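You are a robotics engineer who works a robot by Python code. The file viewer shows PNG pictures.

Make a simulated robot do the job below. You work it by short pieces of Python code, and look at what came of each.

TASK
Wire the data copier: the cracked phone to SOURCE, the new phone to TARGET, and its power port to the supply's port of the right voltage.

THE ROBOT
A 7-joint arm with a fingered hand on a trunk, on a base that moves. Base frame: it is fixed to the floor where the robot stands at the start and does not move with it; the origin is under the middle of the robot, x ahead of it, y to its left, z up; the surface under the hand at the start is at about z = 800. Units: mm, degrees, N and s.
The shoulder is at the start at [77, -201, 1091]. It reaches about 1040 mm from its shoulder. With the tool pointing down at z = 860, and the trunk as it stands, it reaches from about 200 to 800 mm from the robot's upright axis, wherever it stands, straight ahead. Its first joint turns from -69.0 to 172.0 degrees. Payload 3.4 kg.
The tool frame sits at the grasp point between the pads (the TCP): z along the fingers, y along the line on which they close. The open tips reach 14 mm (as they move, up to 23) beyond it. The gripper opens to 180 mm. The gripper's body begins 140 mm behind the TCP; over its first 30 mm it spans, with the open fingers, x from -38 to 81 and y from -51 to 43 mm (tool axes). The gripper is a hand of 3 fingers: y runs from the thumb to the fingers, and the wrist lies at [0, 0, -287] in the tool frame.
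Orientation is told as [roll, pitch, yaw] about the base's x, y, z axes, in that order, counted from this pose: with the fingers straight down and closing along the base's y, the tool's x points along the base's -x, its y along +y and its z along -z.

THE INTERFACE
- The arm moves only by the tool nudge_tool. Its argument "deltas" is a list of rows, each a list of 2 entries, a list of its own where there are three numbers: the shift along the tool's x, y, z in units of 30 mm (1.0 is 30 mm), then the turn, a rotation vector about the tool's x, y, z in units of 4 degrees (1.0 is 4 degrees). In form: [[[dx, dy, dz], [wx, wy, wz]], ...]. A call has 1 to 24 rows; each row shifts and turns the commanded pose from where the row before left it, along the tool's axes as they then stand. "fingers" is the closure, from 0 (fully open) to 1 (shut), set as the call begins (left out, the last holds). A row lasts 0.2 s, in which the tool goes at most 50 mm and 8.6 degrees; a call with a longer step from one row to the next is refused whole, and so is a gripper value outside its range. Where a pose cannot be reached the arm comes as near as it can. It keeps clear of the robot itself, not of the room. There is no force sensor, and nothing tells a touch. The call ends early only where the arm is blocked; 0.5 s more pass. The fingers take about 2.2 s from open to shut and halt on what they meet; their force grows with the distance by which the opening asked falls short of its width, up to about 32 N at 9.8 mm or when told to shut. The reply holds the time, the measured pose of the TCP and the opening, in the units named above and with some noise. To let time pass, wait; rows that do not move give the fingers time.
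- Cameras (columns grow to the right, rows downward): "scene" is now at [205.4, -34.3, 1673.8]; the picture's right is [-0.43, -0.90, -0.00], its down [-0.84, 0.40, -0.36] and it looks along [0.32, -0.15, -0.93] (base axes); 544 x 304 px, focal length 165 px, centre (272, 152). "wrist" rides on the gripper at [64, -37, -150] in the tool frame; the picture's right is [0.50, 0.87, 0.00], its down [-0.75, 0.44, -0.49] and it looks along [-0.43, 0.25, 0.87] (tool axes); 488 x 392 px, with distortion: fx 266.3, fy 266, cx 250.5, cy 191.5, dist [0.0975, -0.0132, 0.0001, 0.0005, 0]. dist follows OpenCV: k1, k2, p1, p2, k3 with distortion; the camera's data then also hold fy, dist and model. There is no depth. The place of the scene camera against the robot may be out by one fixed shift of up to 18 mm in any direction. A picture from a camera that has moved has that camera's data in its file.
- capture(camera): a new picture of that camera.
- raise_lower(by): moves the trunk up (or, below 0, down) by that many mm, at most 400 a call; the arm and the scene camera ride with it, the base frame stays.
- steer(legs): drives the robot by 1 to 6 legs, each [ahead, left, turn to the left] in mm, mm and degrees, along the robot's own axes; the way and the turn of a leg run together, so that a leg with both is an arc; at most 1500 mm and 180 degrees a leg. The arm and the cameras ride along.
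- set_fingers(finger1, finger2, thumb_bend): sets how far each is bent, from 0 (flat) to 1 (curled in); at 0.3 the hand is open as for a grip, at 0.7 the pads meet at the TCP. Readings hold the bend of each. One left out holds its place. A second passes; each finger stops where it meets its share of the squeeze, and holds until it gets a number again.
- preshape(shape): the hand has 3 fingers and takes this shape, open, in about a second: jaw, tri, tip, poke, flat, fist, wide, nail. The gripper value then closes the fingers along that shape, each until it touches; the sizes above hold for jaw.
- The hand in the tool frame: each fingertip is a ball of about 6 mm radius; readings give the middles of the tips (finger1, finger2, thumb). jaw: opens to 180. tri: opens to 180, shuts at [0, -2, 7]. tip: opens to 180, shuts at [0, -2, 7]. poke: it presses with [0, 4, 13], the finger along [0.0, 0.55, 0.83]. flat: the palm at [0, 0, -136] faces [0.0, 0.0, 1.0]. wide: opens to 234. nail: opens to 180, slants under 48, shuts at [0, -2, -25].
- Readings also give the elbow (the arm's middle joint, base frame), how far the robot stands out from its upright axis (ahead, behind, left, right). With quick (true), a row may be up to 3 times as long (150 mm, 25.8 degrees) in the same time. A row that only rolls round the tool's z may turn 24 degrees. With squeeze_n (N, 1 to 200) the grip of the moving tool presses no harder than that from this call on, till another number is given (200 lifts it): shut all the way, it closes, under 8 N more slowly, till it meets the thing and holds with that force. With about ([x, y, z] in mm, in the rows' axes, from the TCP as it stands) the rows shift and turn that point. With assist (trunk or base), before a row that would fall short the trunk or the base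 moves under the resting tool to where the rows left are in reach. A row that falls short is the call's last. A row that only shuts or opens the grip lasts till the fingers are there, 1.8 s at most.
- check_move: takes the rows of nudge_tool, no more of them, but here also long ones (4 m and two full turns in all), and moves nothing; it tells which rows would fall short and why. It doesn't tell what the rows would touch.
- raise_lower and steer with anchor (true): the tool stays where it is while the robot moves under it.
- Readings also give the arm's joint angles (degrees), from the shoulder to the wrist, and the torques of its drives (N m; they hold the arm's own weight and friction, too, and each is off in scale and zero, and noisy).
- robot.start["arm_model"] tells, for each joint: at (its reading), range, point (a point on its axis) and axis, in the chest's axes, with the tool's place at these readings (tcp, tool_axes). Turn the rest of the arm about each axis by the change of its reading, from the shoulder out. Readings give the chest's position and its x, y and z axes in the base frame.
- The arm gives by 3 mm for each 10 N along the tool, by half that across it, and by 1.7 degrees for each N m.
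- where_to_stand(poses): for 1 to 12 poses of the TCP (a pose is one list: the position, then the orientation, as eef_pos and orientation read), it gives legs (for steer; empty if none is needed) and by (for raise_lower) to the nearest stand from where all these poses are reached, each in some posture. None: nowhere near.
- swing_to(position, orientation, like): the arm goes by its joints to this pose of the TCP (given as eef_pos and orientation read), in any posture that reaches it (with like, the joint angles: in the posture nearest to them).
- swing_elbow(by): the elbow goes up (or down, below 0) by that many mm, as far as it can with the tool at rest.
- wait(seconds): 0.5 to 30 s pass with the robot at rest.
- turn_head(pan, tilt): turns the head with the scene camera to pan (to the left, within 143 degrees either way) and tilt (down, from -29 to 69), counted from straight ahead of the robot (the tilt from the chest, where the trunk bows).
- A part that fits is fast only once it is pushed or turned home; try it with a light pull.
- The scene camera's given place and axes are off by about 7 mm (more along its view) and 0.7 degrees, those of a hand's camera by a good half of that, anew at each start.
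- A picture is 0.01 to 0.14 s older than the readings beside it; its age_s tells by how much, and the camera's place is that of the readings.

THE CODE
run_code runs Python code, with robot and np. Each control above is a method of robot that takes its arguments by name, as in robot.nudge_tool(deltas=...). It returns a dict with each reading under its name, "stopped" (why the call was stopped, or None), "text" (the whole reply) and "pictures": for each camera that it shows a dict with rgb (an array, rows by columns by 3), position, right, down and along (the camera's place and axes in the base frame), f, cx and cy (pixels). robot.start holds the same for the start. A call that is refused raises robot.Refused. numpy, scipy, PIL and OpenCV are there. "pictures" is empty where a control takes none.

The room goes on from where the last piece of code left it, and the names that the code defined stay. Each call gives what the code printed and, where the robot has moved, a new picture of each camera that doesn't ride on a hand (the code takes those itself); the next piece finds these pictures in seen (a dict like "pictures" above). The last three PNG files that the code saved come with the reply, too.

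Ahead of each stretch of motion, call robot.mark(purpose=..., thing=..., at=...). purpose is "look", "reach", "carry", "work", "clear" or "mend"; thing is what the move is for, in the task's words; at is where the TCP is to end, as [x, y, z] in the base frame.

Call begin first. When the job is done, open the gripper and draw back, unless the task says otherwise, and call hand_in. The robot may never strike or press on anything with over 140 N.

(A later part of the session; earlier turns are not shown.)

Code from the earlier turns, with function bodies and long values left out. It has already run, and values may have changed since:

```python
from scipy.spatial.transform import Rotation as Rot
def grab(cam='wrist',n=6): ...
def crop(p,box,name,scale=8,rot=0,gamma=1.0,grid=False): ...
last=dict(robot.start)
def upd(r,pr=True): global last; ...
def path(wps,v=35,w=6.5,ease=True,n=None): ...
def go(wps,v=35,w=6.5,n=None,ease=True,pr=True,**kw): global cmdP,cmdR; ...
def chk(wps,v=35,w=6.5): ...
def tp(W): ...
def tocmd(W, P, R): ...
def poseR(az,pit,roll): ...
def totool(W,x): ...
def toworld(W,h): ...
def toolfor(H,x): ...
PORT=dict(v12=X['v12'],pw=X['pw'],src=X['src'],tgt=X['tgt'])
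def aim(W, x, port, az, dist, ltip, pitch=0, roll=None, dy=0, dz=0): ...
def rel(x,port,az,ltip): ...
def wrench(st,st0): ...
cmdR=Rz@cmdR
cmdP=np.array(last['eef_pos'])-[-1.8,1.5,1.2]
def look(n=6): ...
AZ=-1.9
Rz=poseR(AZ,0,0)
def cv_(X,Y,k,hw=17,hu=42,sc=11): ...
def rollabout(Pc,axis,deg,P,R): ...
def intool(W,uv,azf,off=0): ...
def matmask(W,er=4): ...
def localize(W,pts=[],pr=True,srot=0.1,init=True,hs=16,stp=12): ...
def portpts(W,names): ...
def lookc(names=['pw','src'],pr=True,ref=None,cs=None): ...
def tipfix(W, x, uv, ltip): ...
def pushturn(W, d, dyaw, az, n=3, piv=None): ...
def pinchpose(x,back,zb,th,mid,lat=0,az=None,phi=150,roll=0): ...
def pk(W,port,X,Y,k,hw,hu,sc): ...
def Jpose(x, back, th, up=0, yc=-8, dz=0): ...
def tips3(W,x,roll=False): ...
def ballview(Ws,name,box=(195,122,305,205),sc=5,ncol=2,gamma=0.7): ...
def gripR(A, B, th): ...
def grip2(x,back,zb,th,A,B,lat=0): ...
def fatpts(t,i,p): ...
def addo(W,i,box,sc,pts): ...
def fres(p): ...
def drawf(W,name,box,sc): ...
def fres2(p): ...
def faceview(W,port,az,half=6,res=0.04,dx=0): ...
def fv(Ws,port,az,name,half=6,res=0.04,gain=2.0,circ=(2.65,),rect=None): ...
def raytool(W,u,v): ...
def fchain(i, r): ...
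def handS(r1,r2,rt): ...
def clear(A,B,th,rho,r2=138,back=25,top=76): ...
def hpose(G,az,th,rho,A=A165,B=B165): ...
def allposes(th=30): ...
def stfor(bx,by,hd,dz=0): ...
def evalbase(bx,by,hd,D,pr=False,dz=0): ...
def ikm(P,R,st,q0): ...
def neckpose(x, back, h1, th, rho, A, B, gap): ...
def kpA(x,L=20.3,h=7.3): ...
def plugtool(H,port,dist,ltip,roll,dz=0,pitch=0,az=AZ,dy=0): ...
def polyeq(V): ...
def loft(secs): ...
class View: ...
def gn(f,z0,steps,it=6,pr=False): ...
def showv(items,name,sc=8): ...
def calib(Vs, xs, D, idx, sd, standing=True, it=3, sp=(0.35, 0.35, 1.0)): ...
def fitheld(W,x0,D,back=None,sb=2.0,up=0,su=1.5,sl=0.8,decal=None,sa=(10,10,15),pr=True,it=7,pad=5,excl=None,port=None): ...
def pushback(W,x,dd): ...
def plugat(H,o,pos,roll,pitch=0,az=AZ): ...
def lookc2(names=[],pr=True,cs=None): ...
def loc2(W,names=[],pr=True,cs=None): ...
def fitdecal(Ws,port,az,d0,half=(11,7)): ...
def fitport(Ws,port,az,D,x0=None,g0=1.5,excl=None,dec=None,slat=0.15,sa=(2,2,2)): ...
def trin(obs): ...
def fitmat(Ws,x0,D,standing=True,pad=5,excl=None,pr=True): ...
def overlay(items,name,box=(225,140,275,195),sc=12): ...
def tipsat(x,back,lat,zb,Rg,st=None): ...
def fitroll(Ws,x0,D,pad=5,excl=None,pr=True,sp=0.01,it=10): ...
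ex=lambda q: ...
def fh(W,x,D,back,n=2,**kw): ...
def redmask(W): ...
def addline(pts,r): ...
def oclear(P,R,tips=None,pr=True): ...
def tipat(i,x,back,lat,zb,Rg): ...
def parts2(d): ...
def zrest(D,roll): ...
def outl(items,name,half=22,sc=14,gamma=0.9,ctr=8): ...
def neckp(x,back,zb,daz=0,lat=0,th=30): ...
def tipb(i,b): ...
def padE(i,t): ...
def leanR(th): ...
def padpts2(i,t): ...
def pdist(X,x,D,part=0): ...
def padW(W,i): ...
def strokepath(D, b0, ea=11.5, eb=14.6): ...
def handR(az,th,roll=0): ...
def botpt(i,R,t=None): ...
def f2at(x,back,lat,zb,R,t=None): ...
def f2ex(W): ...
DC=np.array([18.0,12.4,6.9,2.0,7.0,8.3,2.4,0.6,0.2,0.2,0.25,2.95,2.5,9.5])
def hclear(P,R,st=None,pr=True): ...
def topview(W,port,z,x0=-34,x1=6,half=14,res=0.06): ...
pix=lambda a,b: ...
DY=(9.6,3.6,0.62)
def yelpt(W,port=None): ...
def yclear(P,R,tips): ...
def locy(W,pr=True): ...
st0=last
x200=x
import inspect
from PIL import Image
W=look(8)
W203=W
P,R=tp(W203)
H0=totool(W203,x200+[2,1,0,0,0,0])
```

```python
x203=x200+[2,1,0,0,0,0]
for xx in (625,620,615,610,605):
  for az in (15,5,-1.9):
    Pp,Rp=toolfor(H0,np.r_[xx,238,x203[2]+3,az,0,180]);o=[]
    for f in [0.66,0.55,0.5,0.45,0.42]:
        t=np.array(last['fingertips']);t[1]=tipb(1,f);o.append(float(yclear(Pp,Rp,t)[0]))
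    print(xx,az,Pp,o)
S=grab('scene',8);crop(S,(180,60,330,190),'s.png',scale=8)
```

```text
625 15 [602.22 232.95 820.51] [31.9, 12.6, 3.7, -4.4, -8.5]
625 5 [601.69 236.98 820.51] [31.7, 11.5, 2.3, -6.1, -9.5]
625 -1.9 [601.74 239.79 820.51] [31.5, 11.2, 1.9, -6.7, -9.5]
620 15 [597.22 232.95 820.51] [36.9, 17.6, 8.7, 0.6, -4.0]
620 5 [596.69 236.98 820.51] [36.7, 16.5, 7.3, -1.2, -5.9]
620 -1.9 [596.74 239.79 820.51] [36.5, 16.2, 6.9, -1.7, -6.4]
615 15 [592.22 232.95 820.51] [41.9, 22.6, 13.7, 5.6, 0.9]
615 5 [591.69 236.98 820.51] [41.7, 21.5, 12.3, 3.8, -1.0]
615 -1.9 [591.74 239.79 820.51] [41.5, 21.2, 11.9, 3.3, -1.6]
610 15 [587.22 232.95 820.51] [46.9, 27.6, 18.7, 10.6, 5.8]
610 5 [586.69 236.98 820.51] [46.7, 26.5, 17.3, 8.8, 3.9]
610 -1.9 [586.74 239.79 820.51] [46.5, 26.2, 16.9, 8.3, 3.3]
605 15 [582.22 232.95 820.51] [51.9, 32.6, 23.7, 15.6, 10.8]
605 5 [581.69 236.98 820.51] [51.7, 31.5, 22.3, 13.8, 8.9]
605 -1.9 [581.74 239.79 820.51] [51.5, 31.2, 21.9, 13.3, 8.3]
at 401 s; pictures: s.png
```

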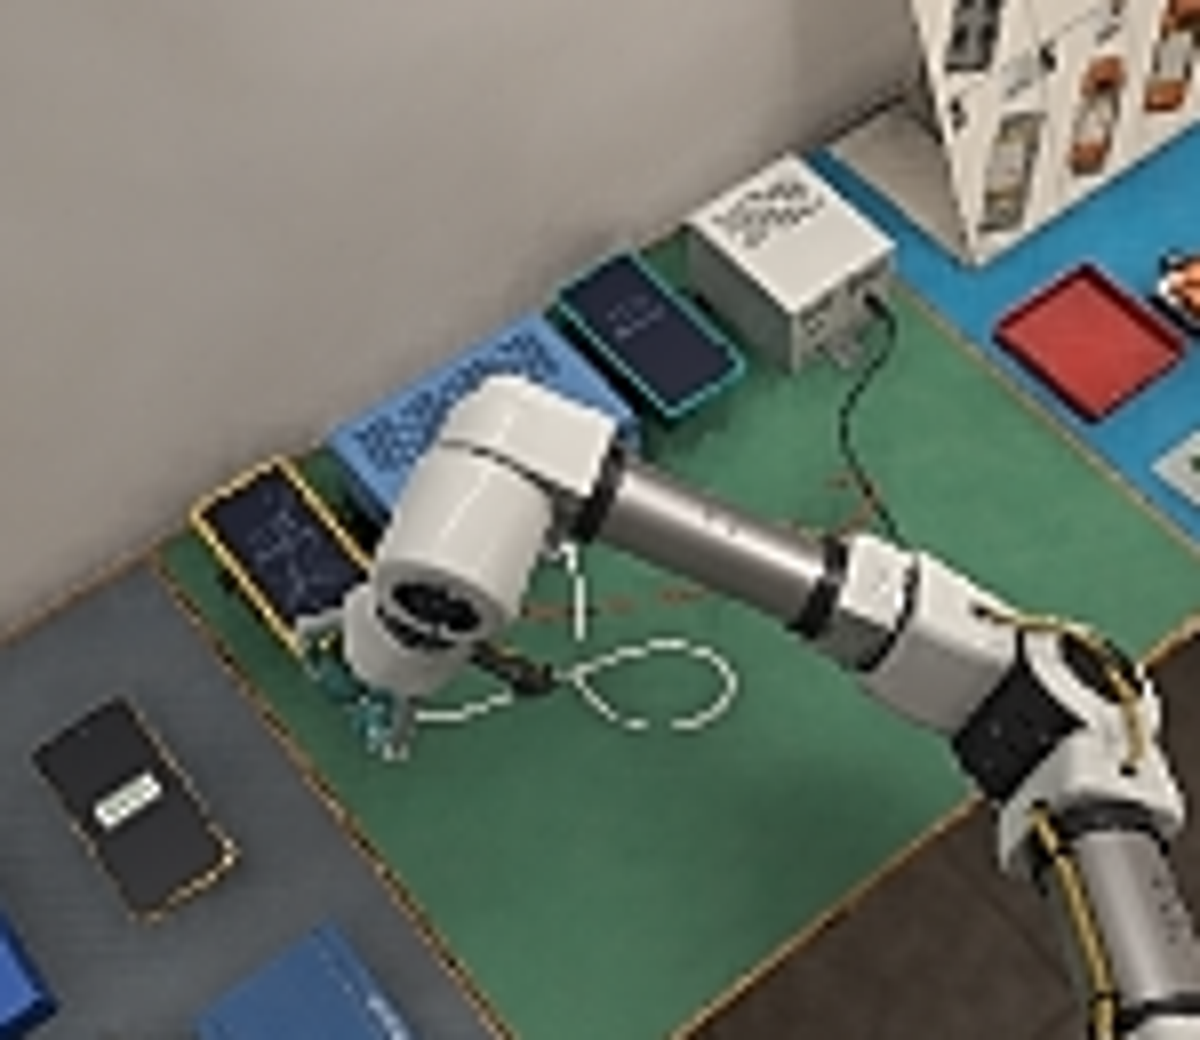

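```python
Pp,Rp=toolfor(H0,np.r_[610,238,x203[2]+3.0,18,0,180]);Pc,Rc=tocmd(W203,Pp,Rp)
Pc[2]=cmdP[2]+4.0
print(Pc,cmdP)
robot.mark(purpose='carry',thing='white cable, USB-C plug to the cracked phone',at=[float(v) for v in Pc])
go([(cmdP+[-1.5,-1,3.5],cmdR),(Pc,Rc)],v=7,w=2.5)
W204=look(8);locy(W204)
ballview(['W203','W204'],'b.png',sc=6)
print(wrench(last,st0))
```

```text
[589.13 232.09 820.04] [630.46 248.46 816.04]
t 403.6 stop None P [588.  233.2 817.5] dP [-1.13  1.11 -2.54] dR [-0.03  0.47  0.12] q [72.2, 33.8, -50.6, 99.5, -121.7, 90.4, 141.2] bend [0.69, 0.66, 0.71] tips [[5.8, 6.2, 6.3], [-12.8, 8.1, 8.3], [0.0, -5.6, 6.3]]
loc n 0 [-0.15 -0.35 -0.56  0.01 -0.    0.  ] mat res None pt res [[-0.0, -0.0]] vs cmd [-1.09 -0.39  0.  ]
[ 0.3   0.3  -0.86]
at 404 s; pictures: scene, b.png
```

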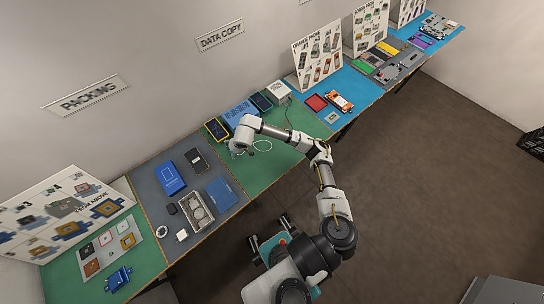

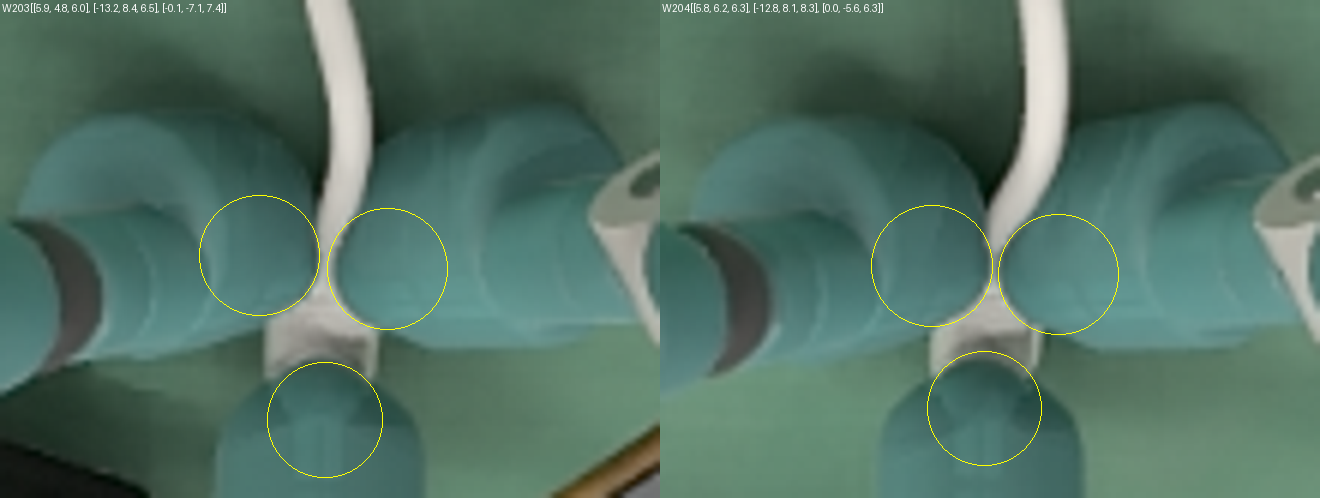

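```python
r=robot.set_fingers(finger2=0.3);upd(r)
W205=look(8);locy(W205)
ballview(['W204','W205'],'b.png',sc=6,box=(195,122,305,225))
x0=toworld(W205,H0)
x205,V=fh(W205,x0,DC,23.5);tips3(W205,x205)
showv([(V,x205,DC)],'v.png',sc=10)
```

```text
t 404.6 stop None P [588.  233.3 817.5] dP [-1.13  1.21 -2.54] dR [-0.03  0.47  0.12] q [72.2, 33.7, -50.6, 99.4, -121.6, 90.4, 141.1] bend [0.69, 0.56, 0.71] tips [[6.0, 7.6, 7.2], [-31.9, 18.1, 12.0], [-0.4, -5.3, 7.0]]
loc n 0 [-0.14 -0.61 -0.67  0.01 -0.    0.  ] mat res None pt res [[-0.0, -0.0]] vs cmd [-1.07 -0.57 -0.08]
pose [ 610.97  239.51  807.76   16.52  -10.95 -174.78] sig [0.1 0.1 0.6 0.4 0.9 0.8] pinch [-23.4   1.3   0.5] rms 8.3
f1,f2,thumb in plug frame [[-23.3, 8.5, 0.7], [10.4, 0.4, 19.8], [-23.5, -5.9, 0.4]] over mat [11.9 24.2 11.7]
at 405 s; pictures: scene, b.png, v.png
```

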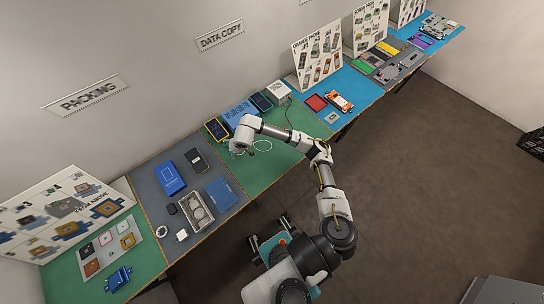

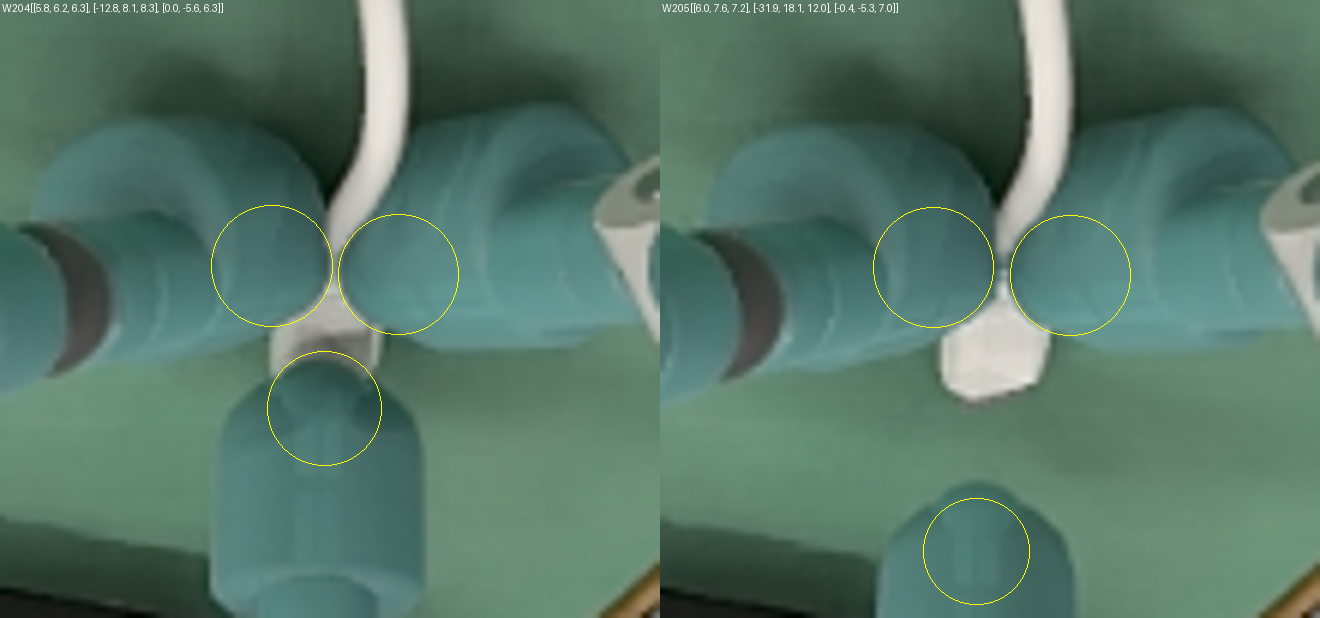

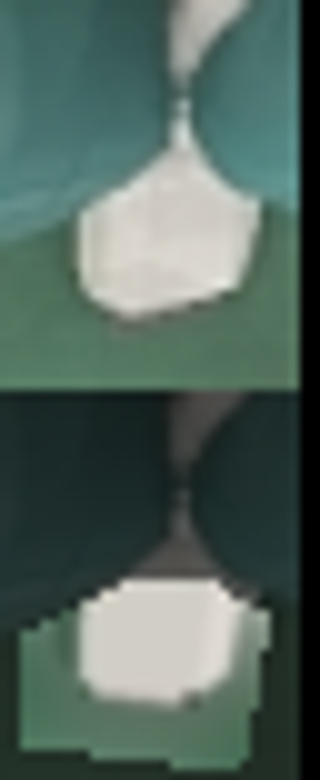

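```python
W=look(24);locy(W);W205=W
a=W['rgb'][150:200,232:272];g=a.mean(2)
im=np.hstack([np.clip(a,0,255),np.repeat(np.clip((g-170)*4,0,255)[...,None],3,2)])
Image.fromarray(im.astype(np.uint8)).resize((im.shape[1]*16,im.shape[0]*16),Image.BICUBIC).save('c.png')
P,R=tp(W);T=P+np.array(W['st']['fingertips'])[[0,2]]@R.T;m=T.mean(0)
items=[]
for pit in(-5,-20,-35):
  for rl in(160,200):
    Rx=poseR(17,pit,0);x0=np.r_[m+Rx@[23.5,0,-2],17,pit,rl]
    x,V=fh(W,x0,DC,23.5,n=3,su=5,sb=1.5);items.append((V,x,DC))
showv(items,'v.png',sc=6)
print(W['position']-m)
```

```text
loc n 0 [-0.14 -0.61 -0.67  0.01 -0.    0.  ] mat res None pt res [[-0.0, -0.0]] vs cmd [-1.07 -0.57 -0.07]
pose [610.33 241.1  808.37  14.35  -7.98 161.4 ] sig [0.1 0.1 0.9 0.8 1.9 1.2] pinch [-23.1  -1.2   1.2] rms 4.2
pose [610.64 240.51 807.91  16.79 -13.2  175.04] sig [0.1 0.1 0.6 0.5 0.6 0.7] pinch [-23.4   0.4  -0.5] rms 5.2
pose [610.97 241.34 807.64  15.65 -17.98 163.46] sig [0.1 0.1 0.6 0.5 0.7 1.1] pinch [-23.9  -0.8  -2.3] rms 4.1
pose [609.54 241.73 804.86  14.1   -7.62 209.34] sig [0.1 0.2 1.4 0.9 1.6 2.1] pinch [-22.9  -2.1   4.9] rms 15.5
numpy/_core/_methods.py:222: RuntimeWarning: Degrees of freedom <= 0 for slice
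  ret = _var(a, axis=axis, dtype=dtype, out=out, ddof=ddof,
numpy/_core/_methods.py:180: RuntimeWarning: invalid value encountered in divide
  arrmean = um.true_divide(arrmean, div, out=arrmean,
numpy/_core/_methods.py:214: RuntimeWarning: invalid value encountered in scalar divide
  ret = ret.dtype.type(ret / rcount)
pose [605.38 239.47 796.84  17.   -35.   160.  ] sig [ 5.4  7.9  1.6 15.  15.  30. ] pinch [-23.5  -0.    3. ] rms nan
pose [605.38 239.47 796.84  17.   -35.   200.  ] sig [ 5.4  7.9  1.6 15.  15.  30. ] pinch [-23.5  -0.    3. ] rms 0.1
[-121.03  -43.41  107.79]
at 405 s; pictures: c.png, v.png
```

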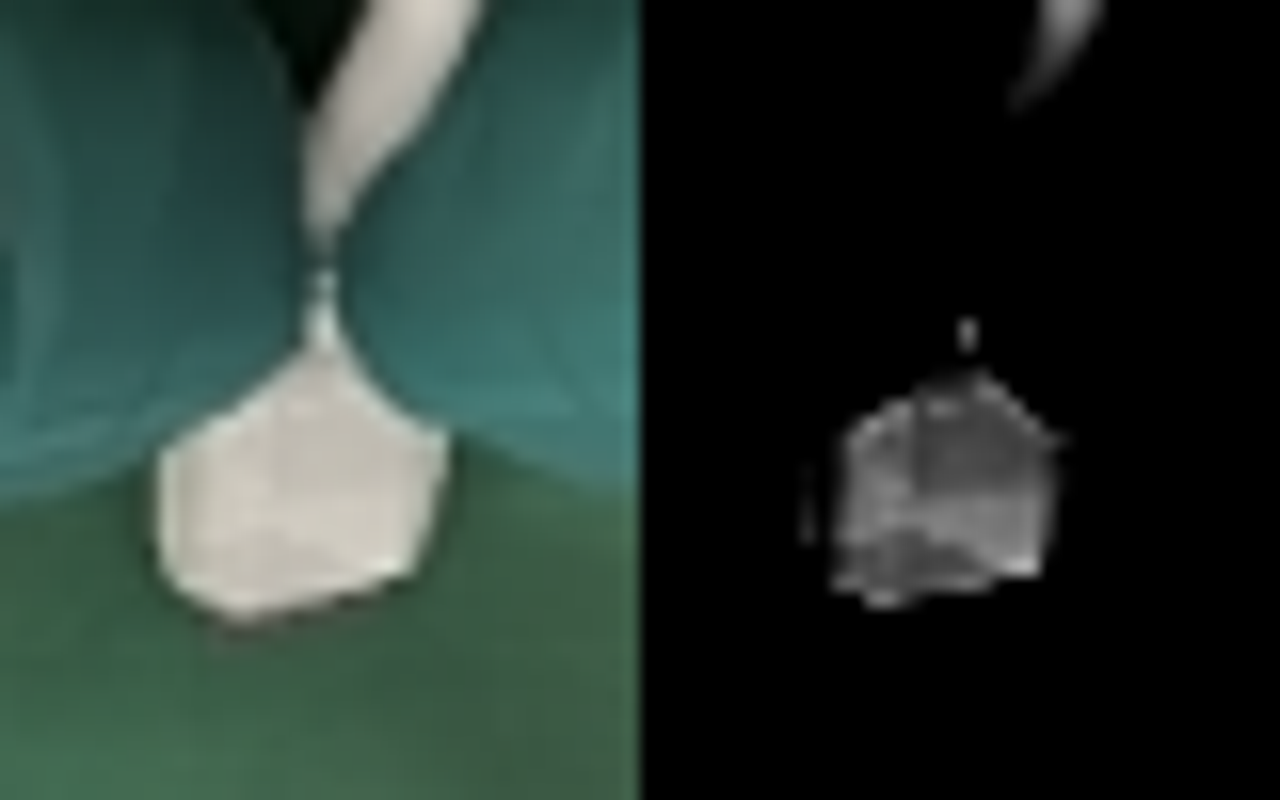

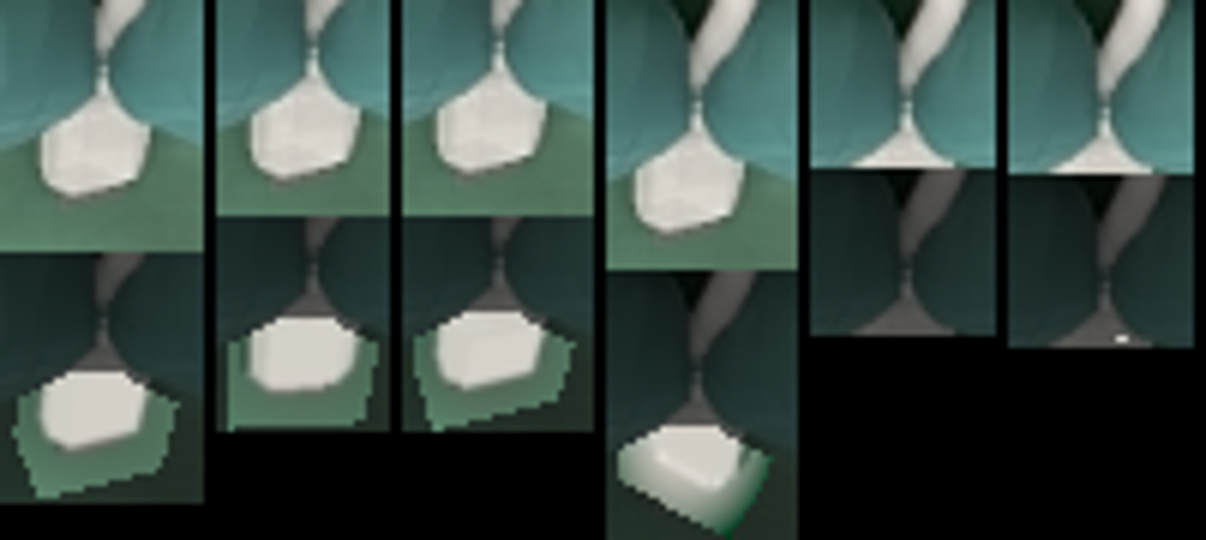

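```python
print(W['r']['bend'],W['r']['fingertips'],W['r']['clock'])
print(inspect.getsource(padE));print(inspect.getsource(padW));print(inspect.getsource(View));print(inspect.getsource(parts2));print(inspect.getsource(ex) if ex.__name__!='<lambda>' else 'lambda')
for i in(0,2):
    c,A=padE(i,np.array(W['r']['fingertips'][i]));cw=P+R@c
    print(i,(cw-m)@poseR(17,0,0),'semi',np.linalg.norm(A,axis=0))
```

```text
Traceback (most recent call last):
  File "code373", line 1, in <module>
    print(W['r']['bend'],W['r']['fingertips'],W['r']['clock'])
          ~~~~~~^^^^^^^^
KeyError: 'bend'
at 405 s; pictures: none, as the robot has not moved
```

```python
print(W['r'])
for i in(0,2):
    c,A=padE(i,np.array(last['fingertips'][i]));cw=P+R@c
    print(i,(cw-m)@poseR(17,0,0),'semi',np.linalg.norm(A,axis=0))
print(last['text'] if 'text' in last else '')
```

```text
{'stopped': None, 'taken': ''}
0 [-6.71 15.21  2.69] semi [16.9 11.5 11.5]
2 [ -6.36 -15.84   2.19] semi [16.9 11.5 11.5]
at 405 s; pictures: none, as the robot has not moved
```

```python
r=robot.set_fingers(finger2=0.2);upd(r)
W206=look(12);locy(W206)
xa=np.r_[610.33,241.1,808.37,14.35,-8,161.4]
x206,V=fh(W206,xa,DC,23.5,n=3,su=2,sb=1.2);tips3(W206,x206)
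ballview(['W205','W206'],'b.png',sc=6,box=(195,122,305,225))
showv([(V,x206,DC)],'v.png',sc=10)
print(yclear(*tp(W206),last['fingertips']))
```

```text
t 405.7 stop None P [588.  233.3 817.5] dP [-1.13  1.21 -2.54] dR [-0.03  0.47  0.12] q [72.2, 33.7, -50.6, 99.4, -121.6, 90.4, 141.1] bend [0.69, 0.46, 0.71] tips [[6.0, 7.6, 7.2], [-53.4, 30.4, 11.6], [-0.5, -4.3, 6.8]]
loc n 0 [-0.11 -0.59 -0.58  0.01 -0.    0.  ] mat res None pt res [[-0.0, -0.0]] vs cmd [-1.04 -0.54 -0.08]
pose [610.92 241.91 807.49  19.99 -15.04 167.4 ] sig [0.1 0.1 0.6 0.7 0.6 0.9] pinch [-23.9   0.9  -0.7] rms 4.2
f1,f2,thumb in plug frame [[-23.6, 7.6, -0.7], [26.6, -3.1, 37.1], [-24.3, -5.9, -0.7]] over mat [11.9 35.4 12.1]
(np.float64(11.4), 14)
at 406 s; pictures: scene, b.png, v.png
```

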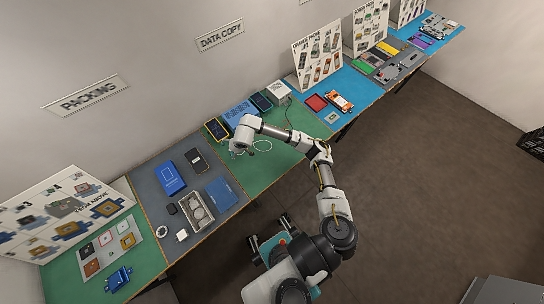

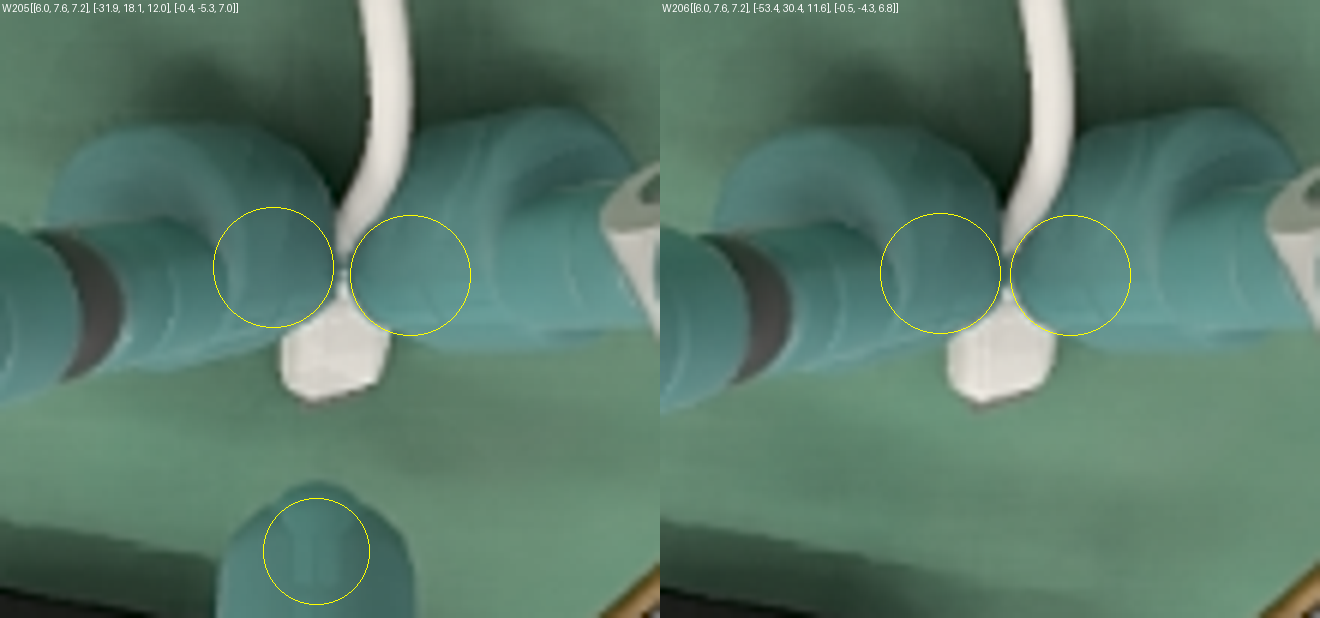

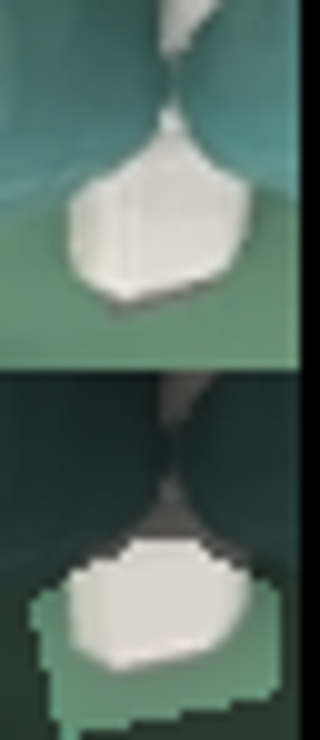

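```python
H1=totool(W206,x206)
Pp,Rp=plugtool(H1,PORT['yel'],14,7,180);Pc,Rc=tocmd(W206,Pp,Rp)
print(Pc,yclear(Pp,Rp,last['fingertips']));hclear(Pp,Rp)
robot.mark(purpose='carry',thing='white cable, USB-C plug to the cracked phone',at=[float(v) for v in Pc])
go([(cmdP+[0,0,10],cmdR)],v=4)
W207=look(12);locy(W207)
x207,V=fh(W207,toworld(W207,H1),DC,23.5,n=3,su=2,sb=1.2);tips3(W207,x207)
ballview(['W206','W207'],'b.png',sc=6,box=(195,122,305,225))
showv([(V,x207,DC)],'v.png',sc=10)
```

```text
[620.29 229.15 846.29] (np.float64(19.8), 13)
{'mat': (26.5, 27), 'cop': (47.8, 14), 'yel': (19.5, 13), 'teal': (251.0, 33), 'sup': (351.8, 33)}
t 407.0 stop None P [588.6 233.7 828. ] dP [-0.53  1.61 -2.04] dR [-0.03  0.47  0.12] q [73.0, 33.4, -50.3, 99.3, -121.1, 91.3, 141.2] bend [0.69, 0.45, 0.71] tips [[6.0, 7.6, 7.2], [-55.3, 30.5, 12.4], [-0.5, -4.3, 6.8]]
loc n 21 [-0.1  -0.1   0.18 -0.01 -0.02  0.05] mat res 0.42 pt res [[-0.24, 0.07]] vs cmd [-0.45  0.6  -0.74]
pose [611.01 243.25 816.53  19.97 -16.3  166.34] sig [0.1 0.  0.4 0.4 0.2 0.8] pinch [-23.6   0.5  -0.9] rms 4.8
f1,f2,thumb in plug frame [[-23.3, 7.3, -0.8], [27.9, -4.5, 38.5], [-23.9, -6.3, -0.9]] over mat [21.2 44.7 21.4]
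at 407 s; pictures: scene, b.png, v.png
```

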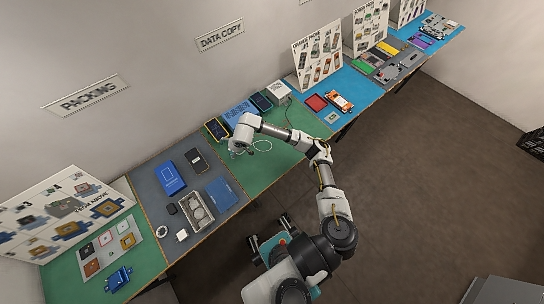

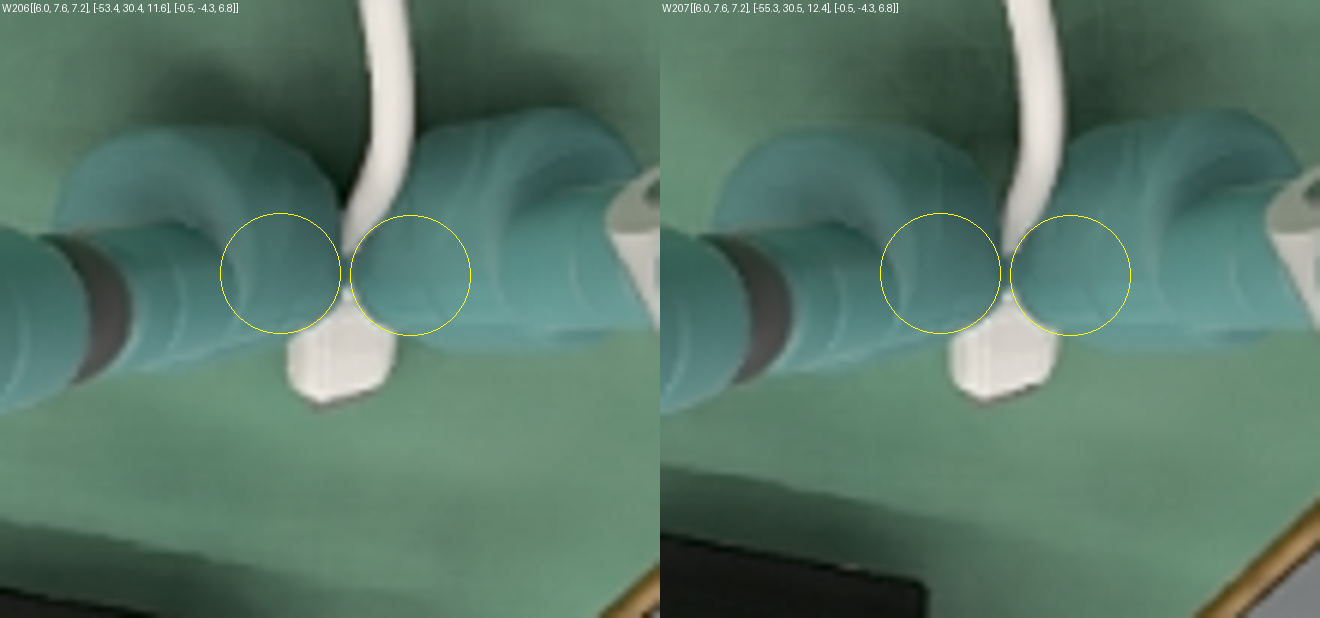

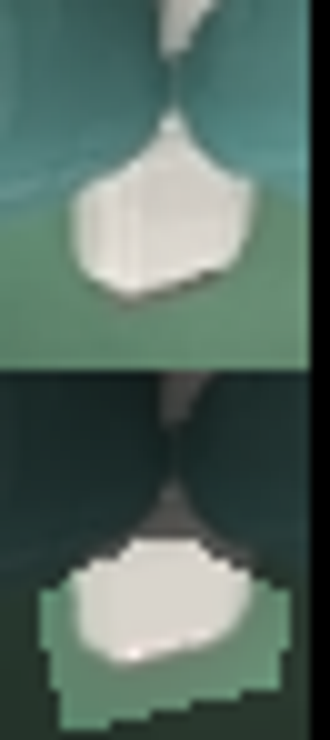

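```python
H2=totool(W207,x207)
Pp,Rp=plugtool(H2,PORT['yel'],16,7,180);Pc,Rc=tocmd(W207,Pp,Rp)
print(Pc,np.degrees(Rot.from_matrix(Rc@cmdR.T).as_rotvec()),yclear(Pp,Rp,last['fingertips']));hclear(Pp,Rp)
P3,R3=plugtool(H2,PORT['yel'],-7,7,180);print(yclear(P3,R3,last['fingertips']));hclear(P3,R3)
Pm=(cmdP+Pc)/2+[-6,0,6];Rm=Rot.from_rotvec(Rot.from_matrix(Rc@cmdR.T).as_rotvec()*.5).as_matrix()@cmdR
for p,r_ in path([(Pm,Rm),(Pc,Rc)],v=7,w=3)[::2]: print(p,yclear(p,r_,last['fingertips']))
chk([(Pm,Rm),(Pc,Rc),(Pc+Rz@[28,0,0],Rc)],v=10,w=4)
print(robot.start['arm_model']['joints'][6] if 'joints' in robot.start['arm_model'] else robot.start['arm_model'])
```

```text
[617.88 227.67 846.61] [ 16.06 -13.99 -23.56] (np.float64(21.5), 13)
{'mat': (25.8, 27), 'cop': (46.3, 14), 'yel': (21.2, 13), 'teal': (251.5, 33), 'sup': (352.1, 33)}
(np.float64(18.4), 26)
{'mat': (25.8, 27), 'cop': (46.3, 14), 'yel': (18.6, 26), 'teal': (242.1, 33), 'sup': (345.4, 33)}
[589.31 231.96 831.29] (np.float64(11.7), 14)
[591.13 231.25 837.28] (np.float64(14.4), 13)
[594.47 230.47 842.33] (np.float64(16.3), 13)
[598.64 229.69 844.67] (np.float64(18.3), 13)
[604.7  228.9  845.81] (np.float64(19.8), 13)
[612.68 228.12 846.49] (np.float64(21.6), 13)
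[617.88 227.67 846.61] (np.float64(22.7), 13)
every row is in reach
fingertips at the last pose, as now bent (base frame): [[649.0, 238.0, 841.0], [699.0, 217.0, 877.0], [648.0, 226.0, 838.0]]
{'at': [120.11, 38.95, -70.52, 105.45, -65.38, 115.13, 164.61], 'range': [[-66.0, 170.0], [-23.0, 147.0], [-147.0, 147.0], [2.0, 144.0], [-164.0, 164.0], [-115.0, 115.0], [-172.0, 172.0]], 'point': [[15.5, -121.9, 0.4], [15.4, -196.8, 0.7], [92.9, -269.3, 46.3], [284.6, -414.8, 171.5], [325.6, -328.4, 240.8], [299.8, -99.2, 338.7], [310.7, -99.6, 284.8]], 'axis': [[-0.0007, -1.0, 0.0037], [0.505, -0.0036, -0.8631], [0.6708, -0.6277, 0.3951], [-0.6573, -0.2562, 0.7088], [0.1526, 0.8757, 0.4581], [-0.9448, 0.2653, -0.1925], [0.1978, -0.0067, -0.9802]], 'slides': [False, False, False, False, False, False, False], 'tcp': [356.6, -101.2, 57.2], 'tool_axes': [[-0.9802, -0.0001, -0.1978], [0.0012, 1.0, -0.0066], [0.1978, -0.0067, -0.9802]]}
at 407 s; pictures: scene
```

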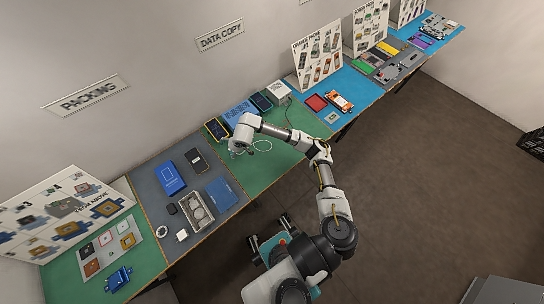

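```python
go([(Pm,Rm),(Pc,Rc)],v=7,w=3)
W208=look(16);locy(W208)
x208,V=fh(W208,toworld(W208,H2),DC,23.5,n=3,su=2,sb=1.2);tips3(W208,x208);rel(x208,PORT['yel'],AZ,7)
ballview(['W207','W208'],'b.png',sc=6,box=(195,122,305,235))
showv([(V,x208,DC)],'v.png',sc=10)
Image.fromarray(np.clip(W208['rgb'],0,255).astype(np.uint8)).resize((1464,1176),Image.LANCZOS).save('w.png')
```

```text
t 410.2 stop None P [616.7 229.1 846.1] dP [-1.18  1.43 -0.51] dR [-0.41  0.05  0.19] q [63.5, 36.1, -43.5, 110.6, -136.5, 81.0, 169.6] bend [0.69, 0.45, 0.71] tips [[6.9, 6.6, 7.5], [-55.3, 30.5, 12.4], [-0.3, -3.3, 7.2]]
loc n 0 [-0.16  0.24 -0.48  0.    0.   -0.  ] mat res None pt res [[0.0, -0.0]] vs cmd [ 0.05 -0.45 -0.15]
pose [645.12 230.78 841.69  -3.37   8.51 178.09] sig [0.1 0.1 0.7 0.6 0.7 0.9] pinch [-23.4  -0.1   2.4] rms 12.5
f1,f2,thumb in plug frame [[-23.7, 5.5, 3.3], [33.3, -13.7, 32.4], [-23.1, -6.6, 1.4]] over mat [40.5 77.7 38.7]
tip rel port (axial,left,up) [-15.67  -0.24   1.53] yaw -1.5 pitch 8.5 roll 178.1
at 410 s; pictures: scene, b.png, v.png, w.png
```

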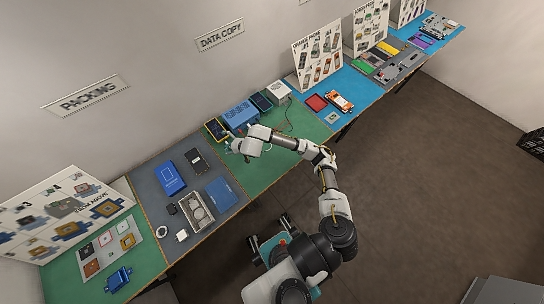

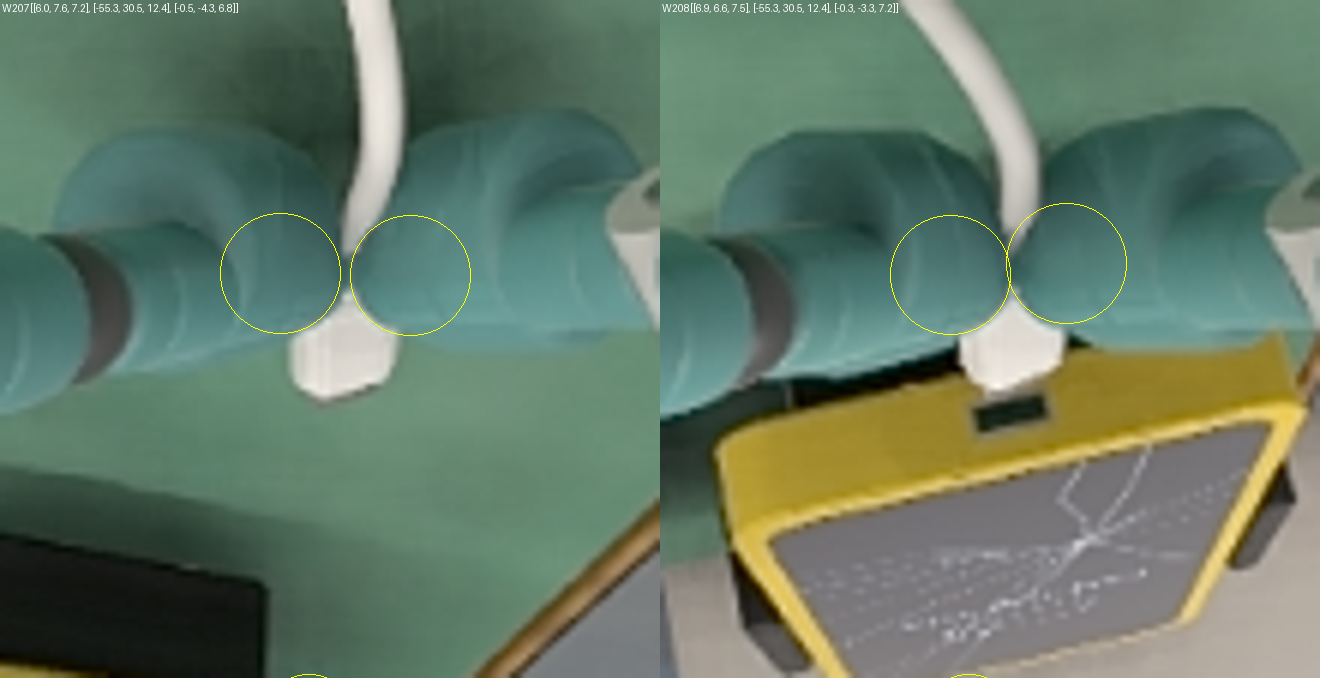

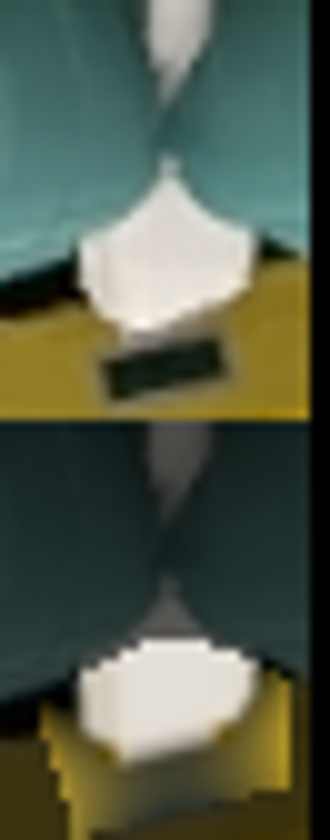

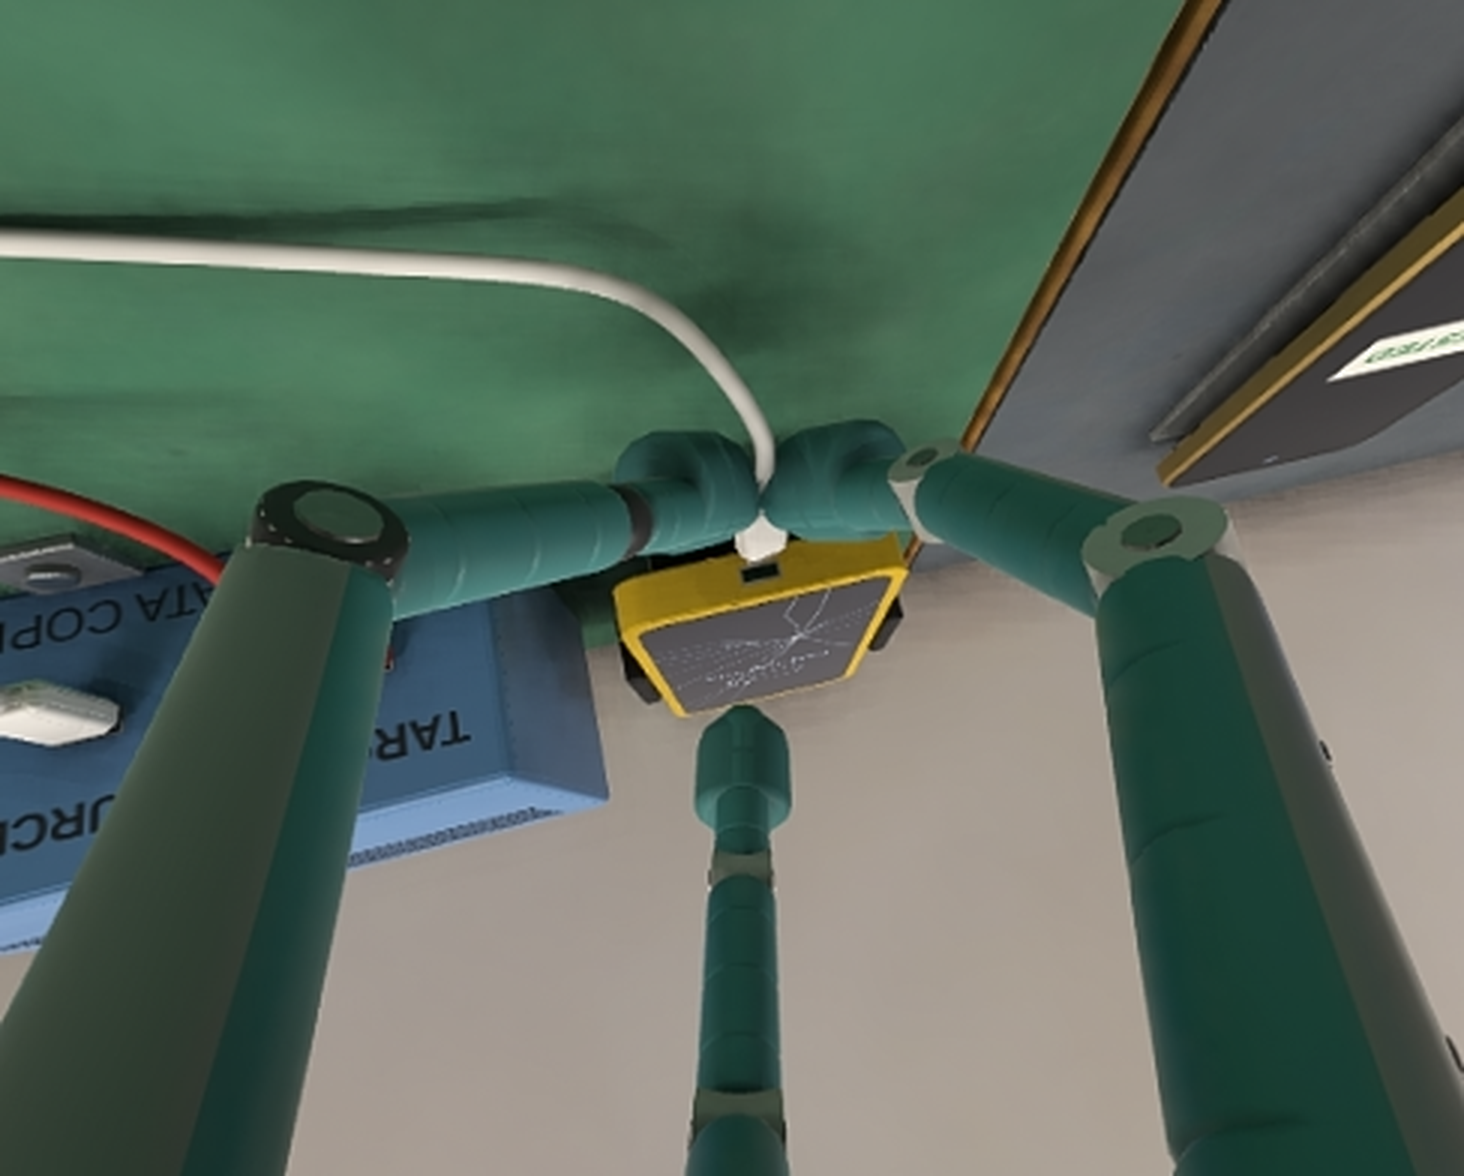

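```python
W=W208;P,R=tp(W);T=P+np.array(W['st']['fingertips'])[[0,2]]@R.T;m=T.mean(0)
items=[];sol=[]
for pit in(8,0,-8):
  for rl in(170,160):
    x0=np.r_[645.3,230.8,841.0,-3,pit,rl]
    x,V=fh(W,x0,DC,23.5,n=3,su=2,sb=1.2,up=2,decal=(PORT['yel'],AZ,DY));items.append((V,x,DC));sol.append(x)
showv(items,'v.png',sc=7)
a=W['rgb'][160:200,234:274]
Image.fromarray(np.clip(a,0,255).astype(np.uint8)).resize((1000,1000),Image.BICUBIC).save('c.png')
print(W['position']-m)
```

```text
pose [645.56 231.34 840.96   3.41   4.61 171.11] sig [0.1 0.1 0.8 0.8 0.8 1.1] pinch [-23.8   1.9   1.3] rms 6.2
pose [645.79 231.33 840.98  -2.65   4.72 168.68] sig [0.1 0.1 0.8 0.6 0.6 0.8] pinch [-24.1  -0.6   1.7] rms 6.6
pose [645.42 231.37 841.09   1.49   3.22 171.9 ] sig [0.1 0.1 0.8 0.7 1.1 1. ] pinch [-23.8   1.    0.7] rms 6.2
pose [644.33 231.43 841.56  -0.46   1.72 171.22] sig [0.1 0.1 0.7 0.6 0.4 0.7] pinch [-22.7  -0.   -0.3] rms 6.0
pose [645.56 231.56 841.35   1.26  -8.57 170.43] sig [0.1 0.1 0.9 0.5 0.8 0.9] pinch [-23.6  -0.   -4.4] rms 6.3
pose [645.57 231.56 841.33   1.52  -8.83 170.02] sig [0.1 0.1 0.8 0.6 0.8 0.8] pinch [-23.5   0.   -4.5] rms 6.2
[-154.57   -9.95   64.92]
at 410 s; pictures: v.png, c.png
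```

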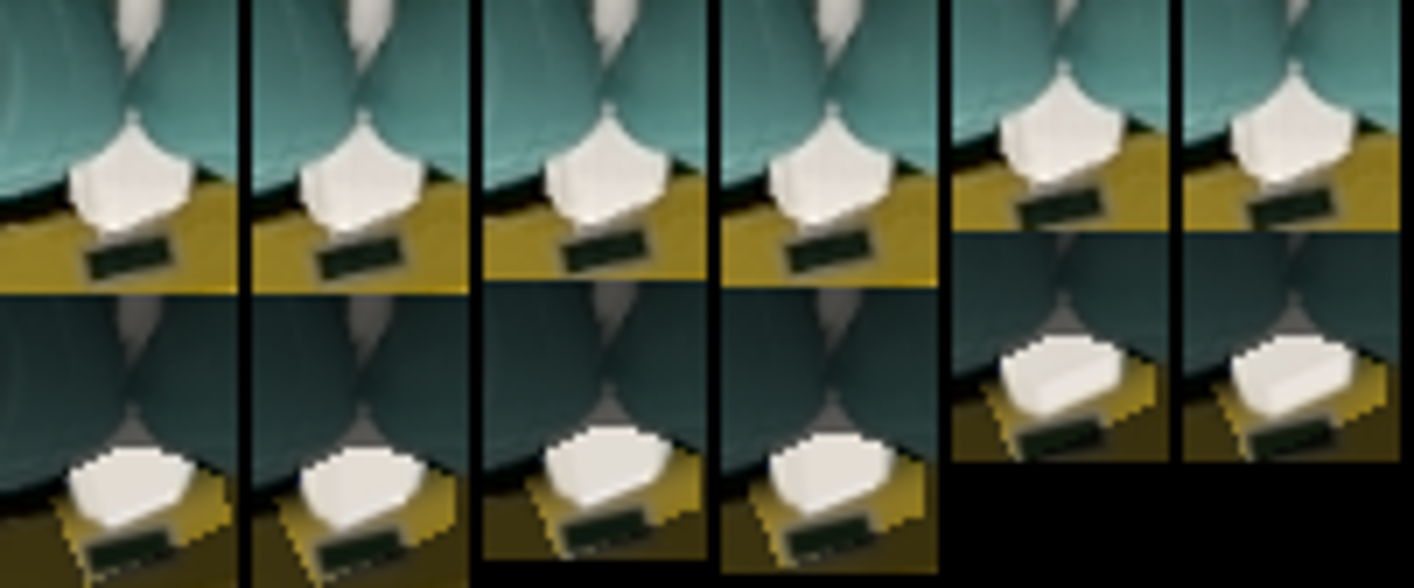

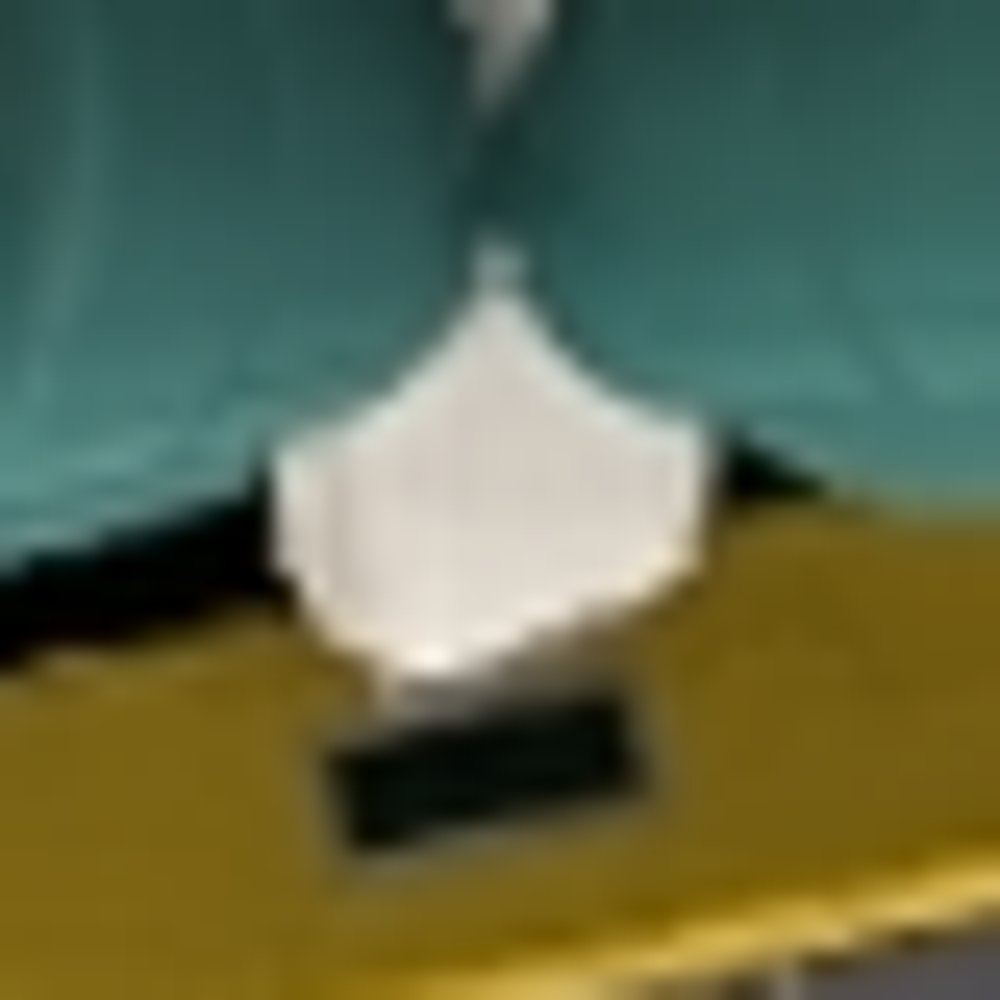

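```python
x208=np.r_[645.3,231.4,841.15,0.3,2.5,171]
rel(x208,PORT['yel'],AZ,7)
Pc,Rc=aim(W208,x208,PORT['yel'],AZ,6,7,pitch=1,roll=180)
print(Pc,np.degrees(Rot.from_matrix(Rc@cmdR.T).as_rotvec()))
chk([(Pc,Rc),(Pc+Rz@[22,0,0],Rc)],v=4,w=3)
hclear(Pc,Rc);print(yclear(Pc+Rz@[14,0,0],Rc,last['fingertips']))
```

```text
tip rel port (axial,left,up) [-15.44   0.83   0.26] yaw 2.2 pitch 2.5 roll 171.0
[627.28 226.88 846.54] [ 9.02  1.37 -1.92]
every row is in reach
fingertips at the last pose, as now bent (base frame): [[652.0, 239.0, 842.0], [703.0, 210.0, 874.0], [651.0, 228.0, 838.0]]
{'mat': (25.7, 27), 'cop': (35.5, 15), 'yel': (18.8, 13), 'teal': (247.1, 33), 'sup': (346.2, 39)}
(np.float64(17.5), 26)
at 410 s; pictures: scene
```

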